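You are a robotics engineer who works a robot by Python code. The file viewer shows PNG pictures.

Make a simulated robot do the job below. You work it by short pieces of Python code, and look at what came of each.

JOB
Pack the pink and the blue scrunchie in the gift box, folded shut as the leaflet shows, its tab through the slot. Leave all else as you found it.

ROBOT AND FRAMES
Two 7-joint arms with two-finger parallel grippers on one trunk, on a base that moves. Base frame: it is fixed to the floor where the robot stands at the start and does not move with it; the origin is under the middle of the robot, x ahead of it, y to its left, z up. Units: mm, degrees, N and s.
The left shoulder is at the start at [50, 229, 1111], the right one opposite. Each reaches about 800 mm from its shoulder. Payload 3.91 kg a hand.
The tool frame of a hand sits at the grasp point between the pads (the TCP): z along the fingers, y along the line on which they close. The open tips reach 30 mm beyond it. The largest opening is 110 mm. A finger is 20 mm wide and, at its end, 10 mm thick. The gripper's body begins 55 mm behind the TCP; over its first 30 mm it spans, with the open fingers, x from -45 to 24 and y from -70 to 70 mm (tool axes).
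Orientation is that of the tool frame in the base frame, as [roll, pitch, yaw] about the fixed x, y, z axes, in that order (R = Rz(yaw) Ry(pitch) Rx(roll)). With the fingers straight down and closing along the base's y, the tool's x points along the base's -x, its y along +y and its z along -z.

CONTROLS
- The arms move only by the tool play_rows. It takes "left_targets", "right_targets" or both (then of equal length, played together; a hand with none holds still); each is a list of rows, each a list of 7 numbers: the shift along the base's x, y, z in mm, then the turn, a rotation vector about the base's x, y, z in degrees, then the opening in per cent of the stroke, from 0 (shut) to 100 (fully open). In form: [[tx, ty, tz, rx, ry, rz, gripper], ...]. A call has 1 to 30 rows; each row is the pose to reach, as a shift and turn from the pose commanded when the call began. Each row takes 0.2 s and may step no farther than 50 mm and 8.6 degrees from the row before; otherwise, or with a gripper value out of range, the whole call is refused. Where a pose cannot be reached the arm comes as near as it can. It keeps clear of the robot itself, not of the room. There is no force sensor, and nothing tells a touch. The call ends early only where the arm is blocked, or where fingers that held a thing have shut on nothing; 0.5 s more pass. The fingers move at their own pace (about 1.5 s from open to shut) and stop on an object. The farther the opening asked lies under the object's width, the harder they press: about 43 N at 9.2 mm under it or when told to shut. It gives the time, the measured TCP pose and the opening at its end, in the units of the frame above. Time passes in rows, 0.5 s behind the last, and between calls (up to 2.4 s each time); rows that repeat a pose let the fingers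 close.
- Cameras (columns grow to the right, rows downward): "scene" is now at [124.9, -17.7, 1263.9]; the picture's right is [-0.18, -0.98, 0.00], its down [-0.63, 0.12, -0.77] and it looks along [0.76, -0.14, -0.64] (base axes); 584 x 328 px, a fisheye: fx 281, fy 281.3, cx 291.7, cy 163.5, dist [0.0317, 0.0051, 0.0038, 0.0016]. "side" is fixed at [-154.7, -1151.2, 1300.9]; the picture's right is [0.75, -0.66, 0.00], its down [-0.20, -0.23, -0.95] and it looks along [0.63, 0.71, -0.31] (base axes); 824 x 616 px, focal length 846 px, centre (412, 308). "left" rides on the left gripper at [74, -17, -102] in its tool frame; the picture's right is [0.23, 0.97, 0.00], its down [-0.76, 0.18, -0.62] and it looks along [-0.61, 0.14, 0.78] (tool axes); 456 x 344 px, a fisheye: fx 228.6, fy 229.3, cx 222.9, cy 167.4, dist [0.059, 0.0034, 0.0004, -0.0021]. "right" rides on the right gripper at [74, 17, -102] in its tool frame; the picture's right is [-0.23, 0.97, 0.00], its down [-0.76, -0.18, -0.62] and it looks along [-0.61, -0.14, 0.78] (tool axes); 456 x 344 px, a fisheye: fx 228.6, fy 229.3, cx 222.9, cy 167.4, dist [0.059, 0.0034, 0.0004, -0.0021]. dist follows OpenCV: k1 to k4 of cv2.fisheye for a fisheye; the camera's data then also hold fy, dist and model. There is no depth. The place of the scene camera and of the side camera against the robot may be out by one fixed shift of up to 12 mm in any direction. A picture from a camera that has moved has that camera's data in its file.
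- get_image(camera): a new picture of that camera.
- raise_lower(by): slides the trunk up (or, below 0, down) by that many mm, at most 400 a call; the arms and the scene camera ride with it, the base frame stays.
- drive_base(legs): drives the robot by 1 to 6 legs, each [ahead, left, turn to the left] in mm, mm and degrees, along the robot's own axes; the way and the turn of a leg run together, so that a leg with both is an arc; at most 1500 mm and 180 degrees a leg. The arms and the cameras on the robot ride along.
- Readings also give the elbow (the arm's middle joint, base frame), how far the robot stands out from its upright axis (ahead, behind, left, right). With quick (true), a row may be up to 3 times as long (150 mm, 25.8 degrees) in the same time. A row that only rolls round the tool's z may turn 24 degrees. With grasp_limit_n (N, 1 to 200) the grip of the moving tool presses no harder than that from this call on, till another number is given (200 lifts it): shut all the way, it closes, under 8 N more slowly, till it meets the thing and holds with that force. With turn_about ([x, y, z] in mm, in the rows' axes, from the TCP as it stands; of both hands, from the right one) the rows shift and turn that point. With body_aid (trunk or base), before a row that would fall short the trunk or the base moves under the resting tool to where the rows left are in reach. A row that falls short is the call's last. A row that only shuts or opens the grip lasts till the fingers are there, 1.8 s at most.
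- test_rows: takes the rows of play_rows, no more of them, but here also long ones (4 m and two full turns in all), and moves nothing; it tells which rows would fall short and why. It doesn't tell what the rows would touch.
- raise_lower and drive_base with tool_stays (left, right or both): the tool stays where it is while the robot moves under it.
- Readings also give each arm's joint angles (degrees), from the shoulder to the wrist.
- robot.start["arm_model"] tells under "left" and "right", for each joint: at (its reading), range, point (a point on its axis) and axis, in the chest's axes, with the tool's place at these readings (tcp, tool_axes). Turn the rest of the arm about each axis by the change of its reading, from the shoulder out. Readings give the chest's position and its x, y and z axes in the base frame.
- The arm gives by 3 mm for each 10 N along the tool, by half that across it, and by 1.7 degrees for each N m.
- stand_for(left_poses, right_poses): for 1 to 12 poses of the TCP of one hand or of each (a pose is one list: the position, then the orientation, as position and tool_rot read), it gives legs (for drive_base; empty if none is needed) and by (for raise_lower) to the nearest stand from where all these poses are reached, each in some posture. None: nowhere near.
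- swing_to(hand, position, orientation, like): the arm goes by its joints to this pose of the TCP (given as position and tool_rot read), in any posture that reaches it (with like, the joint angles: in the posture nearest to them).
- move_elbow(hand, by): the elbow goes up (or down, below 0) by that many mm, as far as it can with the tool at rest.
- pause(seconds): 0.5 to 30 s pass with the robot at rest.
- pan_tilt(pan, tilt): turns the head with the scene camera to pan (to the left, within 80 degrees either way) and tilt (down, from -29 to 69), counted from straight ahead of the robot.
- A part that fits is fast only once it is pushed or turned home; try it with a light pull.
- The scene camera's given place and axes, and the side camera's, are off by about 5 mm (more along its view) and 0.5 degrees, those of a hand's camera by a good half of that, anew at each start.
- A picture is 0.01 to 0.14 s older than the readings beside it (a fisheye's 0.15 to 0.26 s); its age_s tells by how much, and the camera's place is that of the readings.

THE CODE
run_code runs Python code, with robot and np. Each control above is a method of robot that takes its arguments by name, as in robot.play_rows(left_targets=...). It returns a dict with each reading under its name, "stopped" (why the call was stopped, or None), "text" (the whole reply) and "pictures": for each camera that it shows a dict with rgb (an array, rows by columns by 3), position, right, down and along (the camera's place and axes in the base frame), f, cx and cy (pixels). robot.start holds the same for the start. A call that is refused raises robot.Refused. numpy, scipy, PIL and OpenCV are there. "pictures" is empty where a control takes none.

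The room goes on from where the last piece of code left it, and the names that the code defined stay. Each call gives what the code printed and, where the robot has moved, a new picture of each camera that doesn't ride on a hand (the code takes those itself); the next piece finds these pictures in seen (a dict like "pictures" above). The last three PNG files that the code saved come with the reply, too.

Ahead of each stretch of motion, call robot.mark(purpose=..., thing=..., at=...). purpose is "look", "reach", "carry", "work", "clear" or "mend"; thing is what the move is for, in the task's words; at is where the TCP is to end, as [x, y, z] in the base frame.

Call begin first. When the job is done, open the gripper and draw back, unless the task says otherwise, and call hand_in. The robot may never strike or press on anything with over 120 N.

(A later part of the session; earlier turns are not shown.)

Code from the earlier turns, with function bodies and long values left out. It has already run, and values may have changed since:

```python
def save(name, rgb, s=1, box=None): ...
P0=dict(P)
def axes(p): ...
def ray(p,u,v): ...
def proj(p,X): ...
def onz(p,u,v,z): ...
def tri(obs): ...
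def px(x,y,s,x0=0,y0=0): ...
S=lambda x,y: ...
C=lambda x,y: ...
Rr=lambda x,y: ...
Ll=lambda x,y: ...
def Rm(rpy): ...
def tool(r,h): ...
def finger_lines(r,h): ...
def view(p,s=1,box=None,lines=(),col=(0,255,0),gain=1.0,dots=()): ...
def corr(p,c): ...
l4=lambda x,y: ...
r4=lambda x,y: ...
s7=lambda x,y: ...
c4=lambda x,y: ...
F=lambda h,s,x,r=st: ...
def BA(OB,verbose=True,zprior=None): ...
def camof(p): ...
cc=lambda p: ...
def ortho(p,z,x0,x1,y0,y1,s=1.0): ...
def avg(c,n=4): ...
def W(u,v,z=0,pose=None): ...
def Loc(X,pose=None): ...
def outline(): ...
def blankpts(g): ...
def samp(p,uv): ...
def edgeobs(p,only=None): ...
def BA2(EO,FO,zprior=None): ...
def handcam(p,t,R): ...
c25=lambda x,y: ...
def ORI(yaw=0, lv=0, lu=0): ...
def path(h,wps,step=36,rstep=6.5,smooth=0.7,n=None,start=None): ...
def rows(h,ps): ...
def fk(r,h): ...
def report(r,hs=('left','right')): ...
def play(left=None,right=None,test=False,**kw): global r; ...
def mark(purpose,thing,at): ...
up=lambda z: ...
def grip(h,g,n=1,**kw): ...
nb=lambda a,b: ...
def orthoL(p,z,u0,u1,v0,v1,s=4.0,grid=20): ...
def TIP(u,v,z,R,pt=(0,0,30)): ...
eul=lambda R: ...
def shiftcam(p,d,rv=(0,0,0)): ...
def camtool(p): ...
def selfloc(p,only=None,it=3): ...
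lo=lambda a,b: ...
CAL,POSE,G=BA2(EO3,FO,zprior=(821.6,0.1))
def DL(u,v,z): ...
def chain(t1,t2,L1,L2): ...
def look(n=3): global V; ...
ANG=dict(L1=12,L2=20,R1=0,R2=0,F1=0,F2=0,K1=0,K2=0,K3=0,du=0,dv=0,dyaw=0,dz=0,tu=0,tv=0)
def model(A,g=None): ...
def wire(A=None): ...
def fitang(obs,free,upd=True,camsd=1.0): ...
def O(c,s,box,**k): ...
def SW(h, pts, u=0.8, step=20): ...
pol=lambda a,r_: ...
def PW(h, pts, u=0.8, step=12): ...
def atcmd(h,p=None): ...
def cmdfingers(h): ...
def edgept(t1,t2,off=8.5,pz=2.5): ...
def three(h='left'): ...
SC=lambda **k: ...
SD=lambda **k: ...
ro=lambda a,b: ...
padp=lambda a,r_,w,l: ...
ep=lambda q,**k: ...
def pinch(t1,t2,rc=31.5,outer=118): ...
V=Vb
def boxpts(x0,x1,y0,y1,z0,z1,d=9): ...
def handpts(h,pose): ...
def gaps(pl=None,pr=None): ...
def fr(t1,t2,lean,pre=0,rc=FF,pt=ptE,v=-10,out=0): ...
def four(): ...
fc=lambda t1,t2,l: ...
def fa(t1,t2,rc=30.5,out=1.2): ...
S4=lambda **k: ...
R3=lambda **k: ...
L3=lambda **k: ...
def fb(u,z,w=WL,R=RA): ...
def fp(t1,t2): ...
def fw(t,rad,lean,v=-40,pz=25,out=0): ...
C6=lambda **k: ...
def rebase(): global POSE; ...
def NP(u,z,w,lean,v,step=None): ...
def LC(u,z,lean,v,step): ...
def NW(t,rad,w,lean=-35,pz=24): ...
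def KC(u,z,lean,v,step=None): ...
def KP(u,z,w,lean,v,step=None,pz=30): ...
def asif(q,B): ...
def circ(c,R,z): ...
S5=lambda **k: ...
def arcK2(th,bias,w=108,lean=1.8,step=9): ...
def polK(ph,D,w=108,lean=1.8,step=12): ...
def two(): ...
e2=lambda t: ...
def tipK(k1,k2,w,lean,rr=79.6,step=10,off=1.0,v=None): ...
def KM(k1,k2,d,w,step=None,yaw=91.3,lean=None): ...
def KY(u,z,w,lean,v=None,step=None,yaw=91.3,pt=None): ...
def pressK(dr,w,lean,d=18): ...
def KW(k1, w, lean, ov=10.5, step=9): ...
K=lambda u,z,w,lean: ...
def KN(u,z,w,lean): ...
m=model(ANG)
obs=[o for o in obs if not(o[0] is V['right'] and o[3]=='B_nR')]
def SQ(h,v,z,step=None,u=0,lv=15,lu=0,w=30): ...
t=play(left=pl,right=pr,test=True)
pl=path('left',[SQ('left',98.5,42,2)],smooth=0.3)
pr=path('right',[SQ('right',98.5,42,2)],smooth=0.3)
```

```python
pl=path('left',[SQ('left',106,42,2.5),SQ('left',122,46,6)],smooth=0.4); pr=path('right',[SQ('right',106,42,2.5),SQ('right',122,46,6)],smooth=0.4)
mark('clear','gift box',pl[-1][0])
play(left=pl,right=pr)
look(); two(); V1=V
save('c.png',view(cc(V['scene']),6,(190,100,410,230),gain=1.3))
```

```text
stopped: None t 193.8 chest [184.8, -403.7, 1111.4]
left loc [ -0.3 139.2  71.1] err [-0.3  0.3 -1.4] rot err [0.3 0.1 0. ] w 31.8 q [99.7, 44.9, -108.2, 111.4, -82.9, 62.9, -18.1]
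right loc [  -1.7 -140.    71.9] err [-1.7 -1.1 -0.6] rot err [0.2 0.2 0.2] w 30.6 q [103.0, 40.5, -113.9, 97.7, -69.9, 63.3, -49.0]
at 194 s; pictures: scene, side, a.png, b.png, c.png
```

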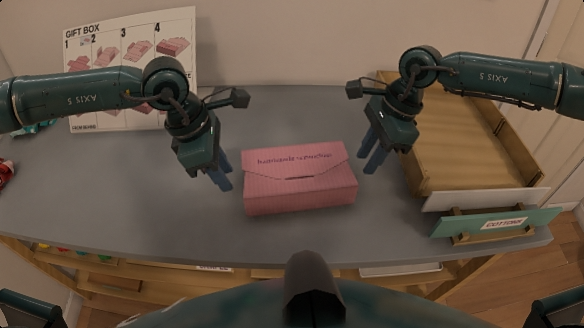

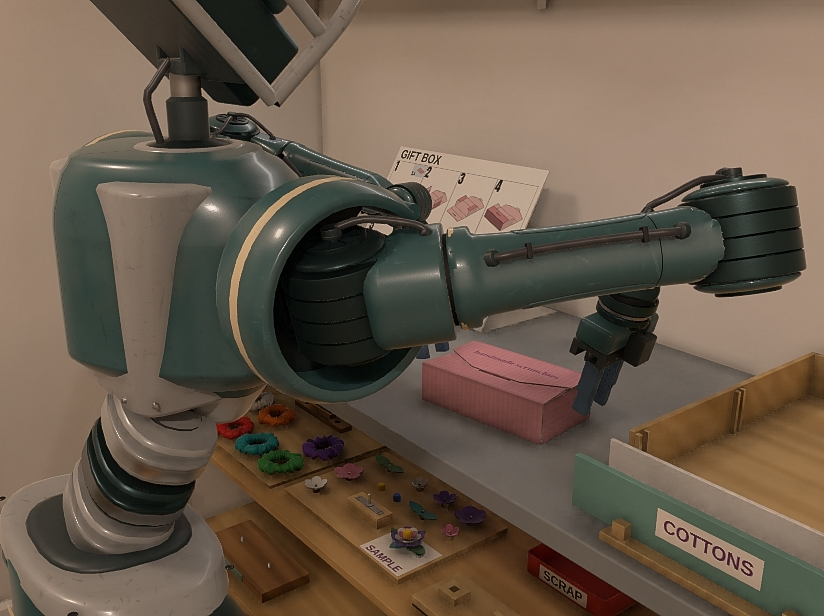

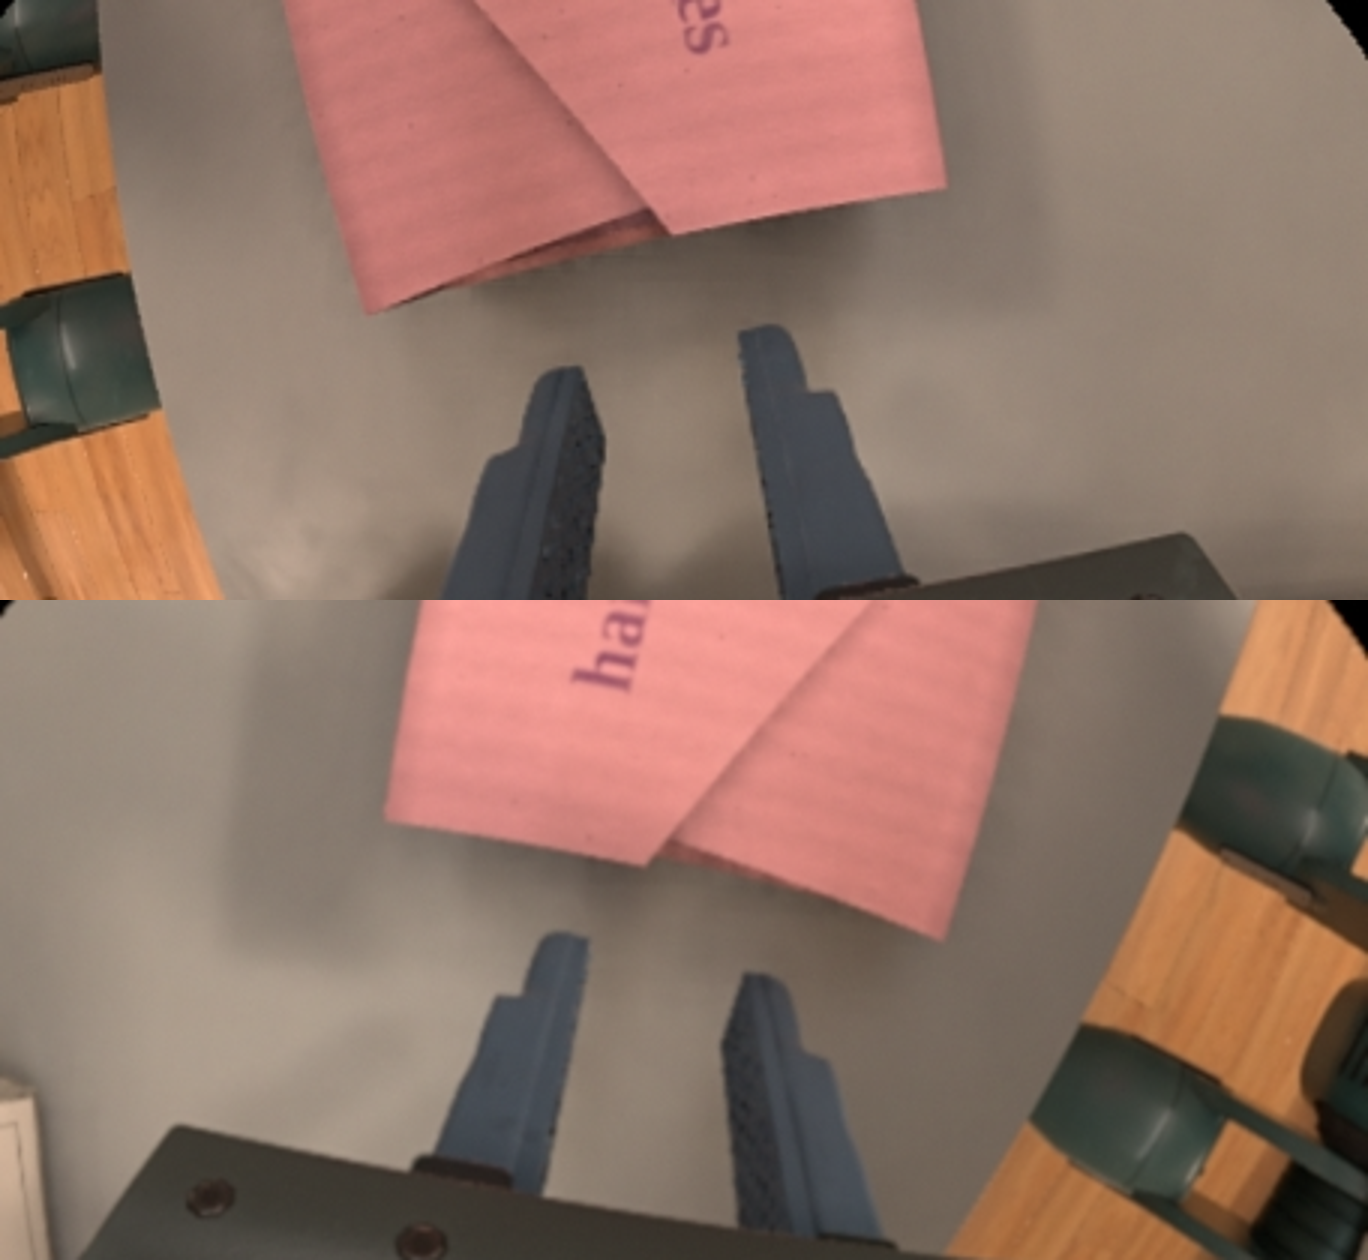

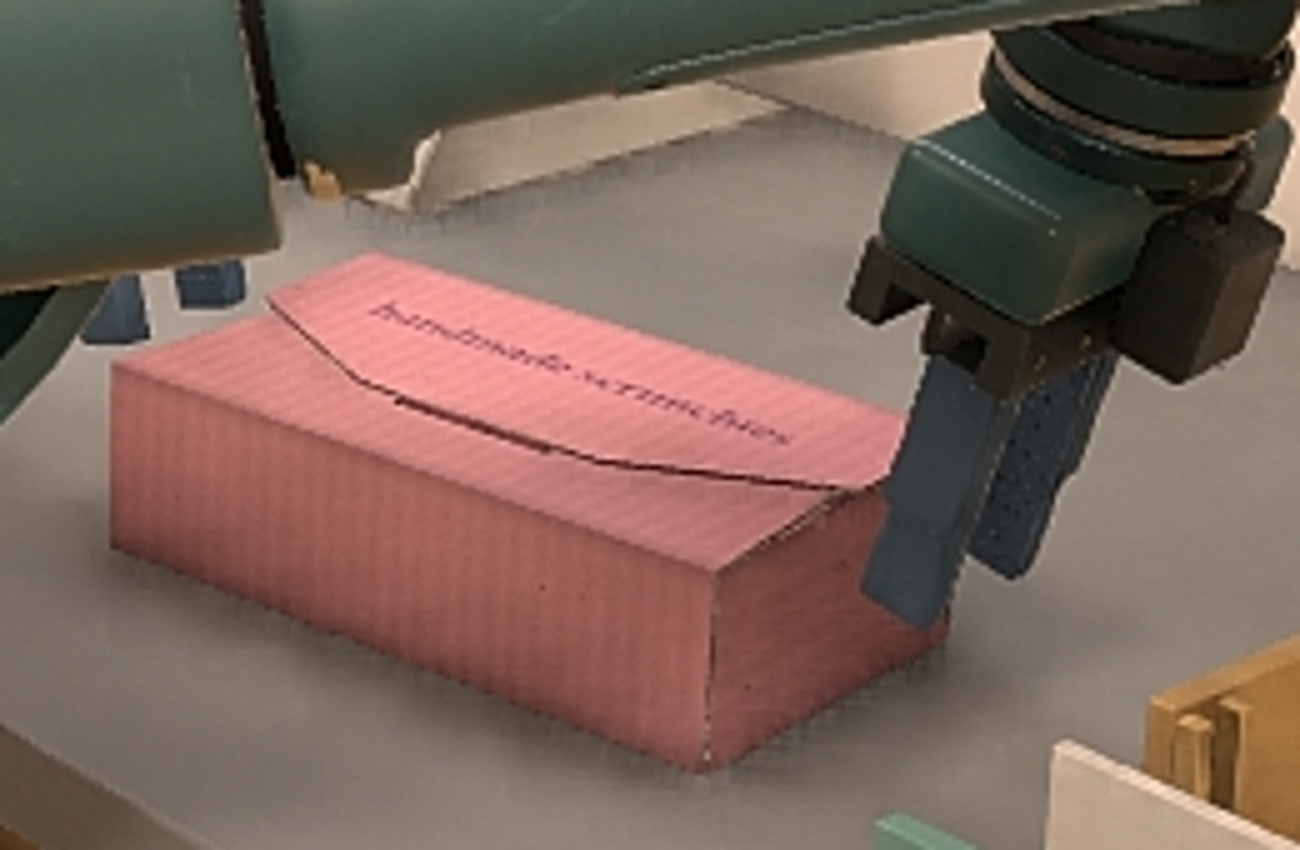

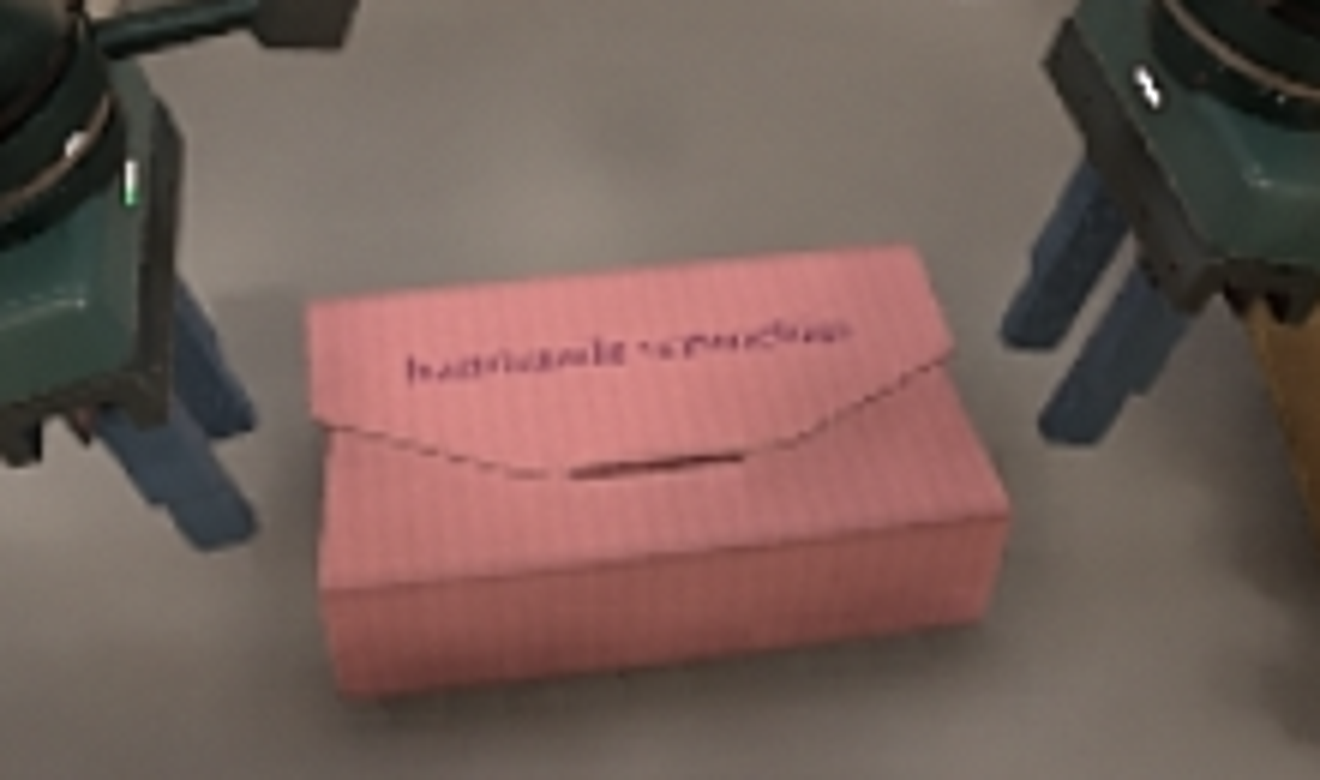

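```python
pl=path('left',[SQ('left',150,150,24,u=-45,lv=5,w=110)]); pr=path('right',[SQ('right',140,150,24,u=-45,lv=5,w=110)])
assert gaps(pl=pl,pr=pr)>20
t=play(left=pl,right=pr,test=True); assert 'every row' in t
mark('clear','gift box',pl[-1][0])
play(left=pl,right=pr)
look(); V2=V
robot.pause(seconds=5)
look()
save('a.png',np.vstack([view(V2['side'],5,(400,325,620,455),gain=1.4),view(V['side'],5,(400,325,620,455),gain=1.4)]))
save('b.png',np.hstack([view(P0['side'],1.3,(280,130,824,616),gain=1.3),view(V['side'],1.3,(280,130,824,616),gain=1.3)]))
save('c.png',np.hstack([view(V['scene'],5,(55,0,205,135),gain=1.2),view(V['scene'],5,(230,105,370,240),gain=1.3)]))
d=np.abs(np.asarray(V2['side']['rgb'],float)-np.asarray(V['side']['rgb'],float))[335:450,415:600]; print(d.mean(),d.max())
```

```text
gaps [120, 120, 119, 119, 118, 118, 118, 119]
test 8 every row is in reach
stopped: None t 195.8 chest [186.4, -402.5, 1109.9]
left loc [-45.6 161.8 177.4] err [-0.6 -0.3 -1.6] rot err [-0.1 -0.1  0.1] w 108.1 q [115.0, 46.0, -103.3, 119.0, -71.7, 81.2, -11.1]
right loc [ -46.5 -152.4  178. ] err [-1.5 -0.3 -1. ] rot err [-0.1  0.1 -0. ] w 107.9 q [119.6, 43.1, -112.4, 107.7, -66.9, 78.9, -39.8]
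0.6527536231884058 32.0
at 201 s; pictures: scene, side, a.png, b.png, c.png
```

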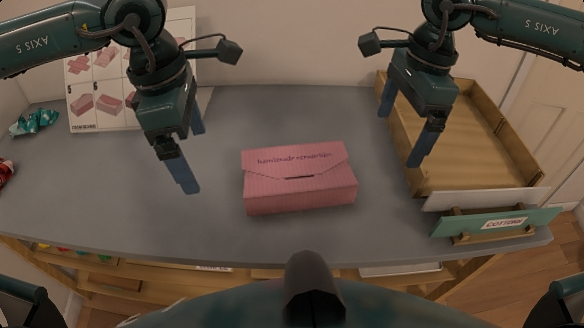

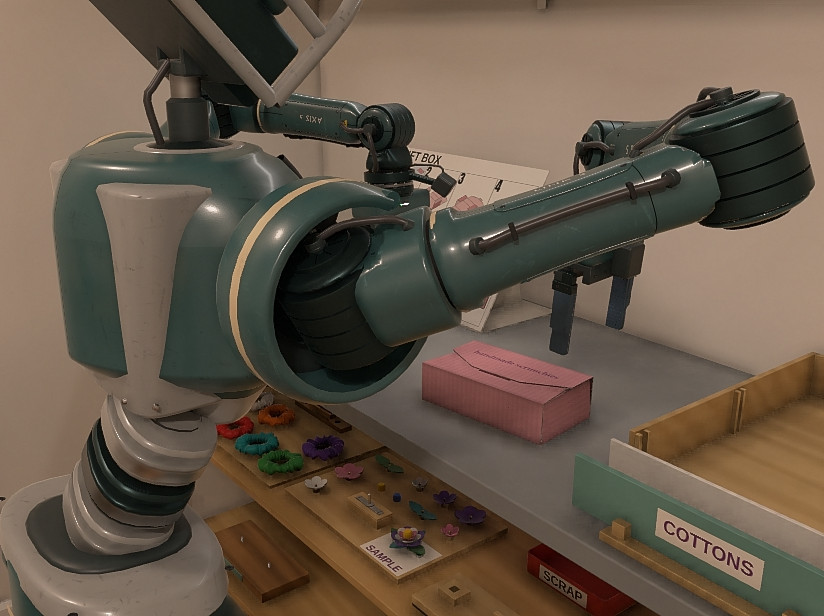

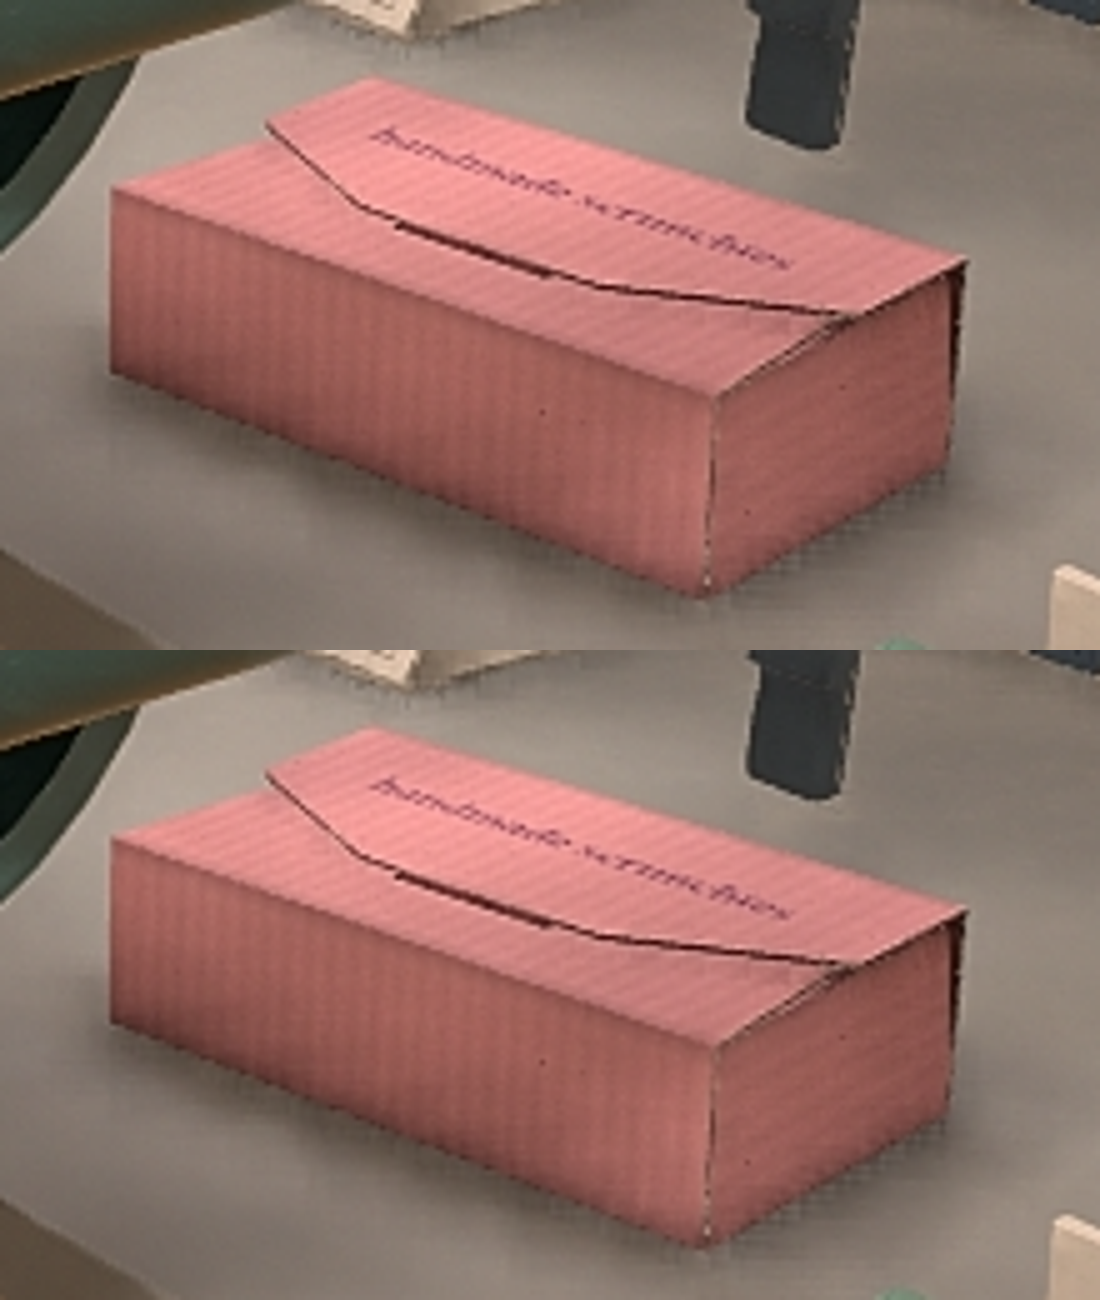

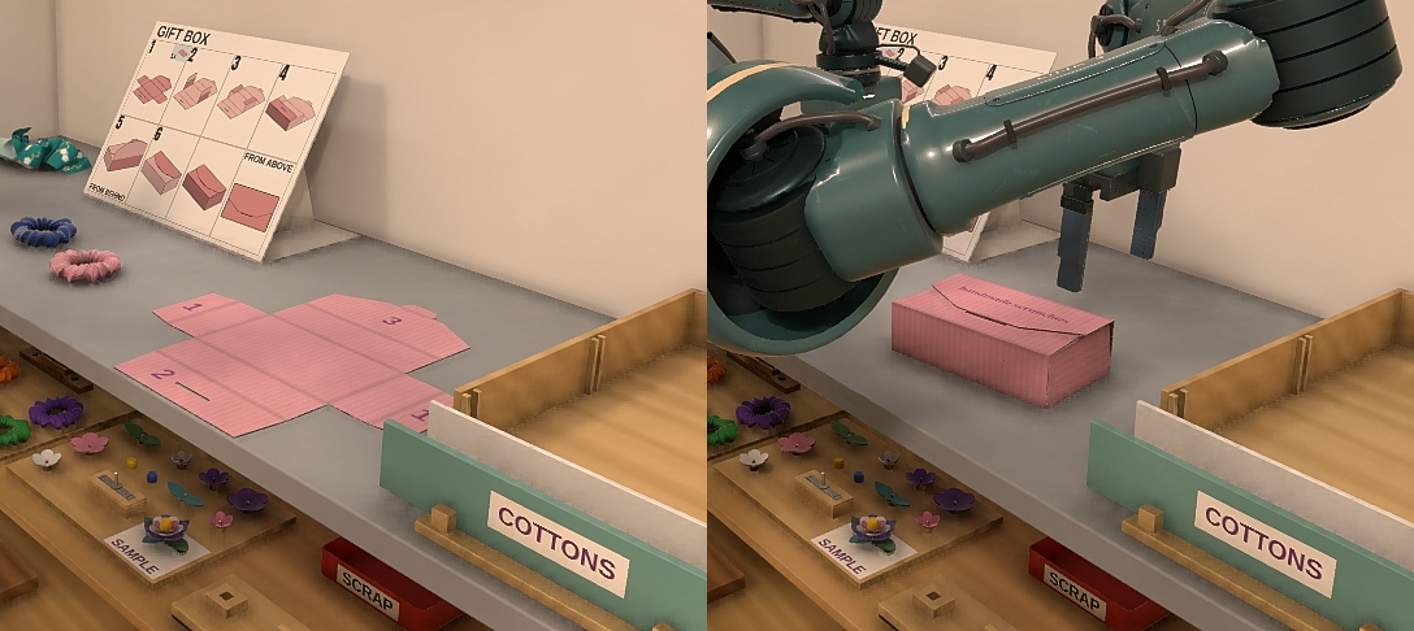

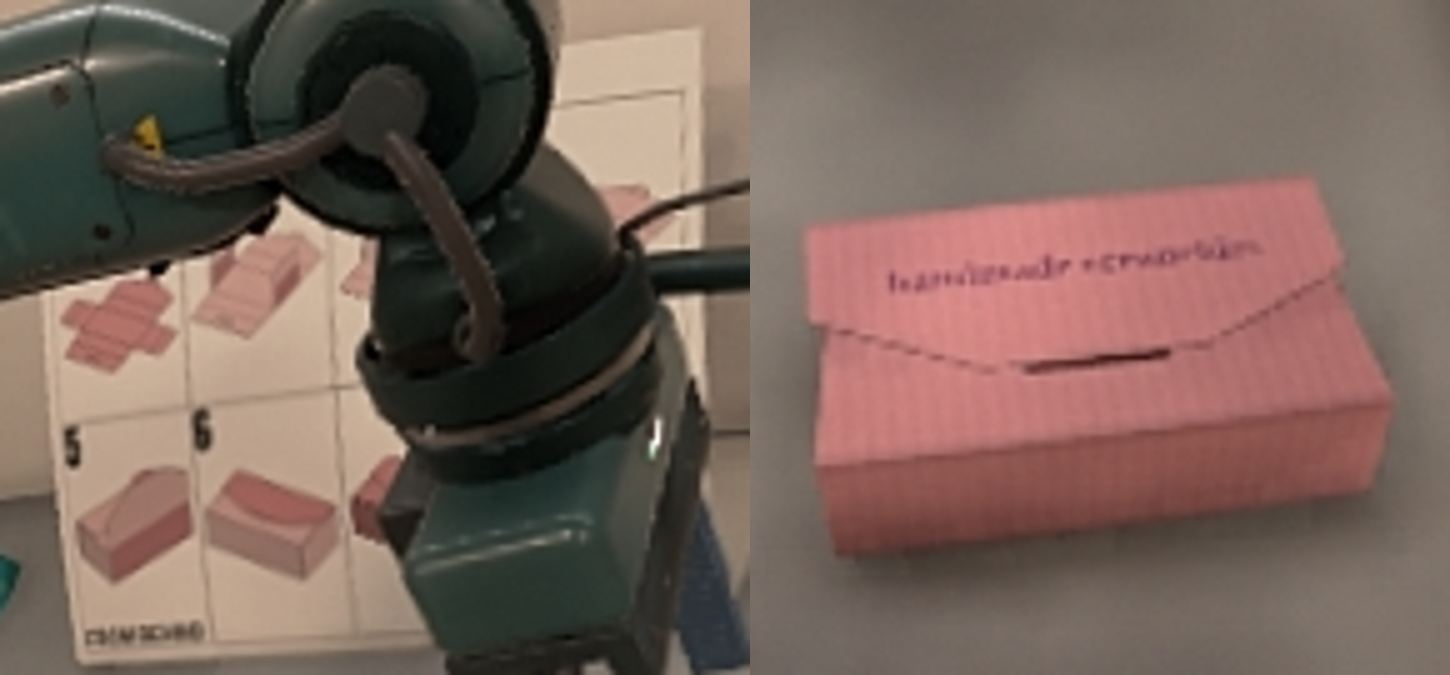

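Request:
hand_in()

```text
Handed in.
```

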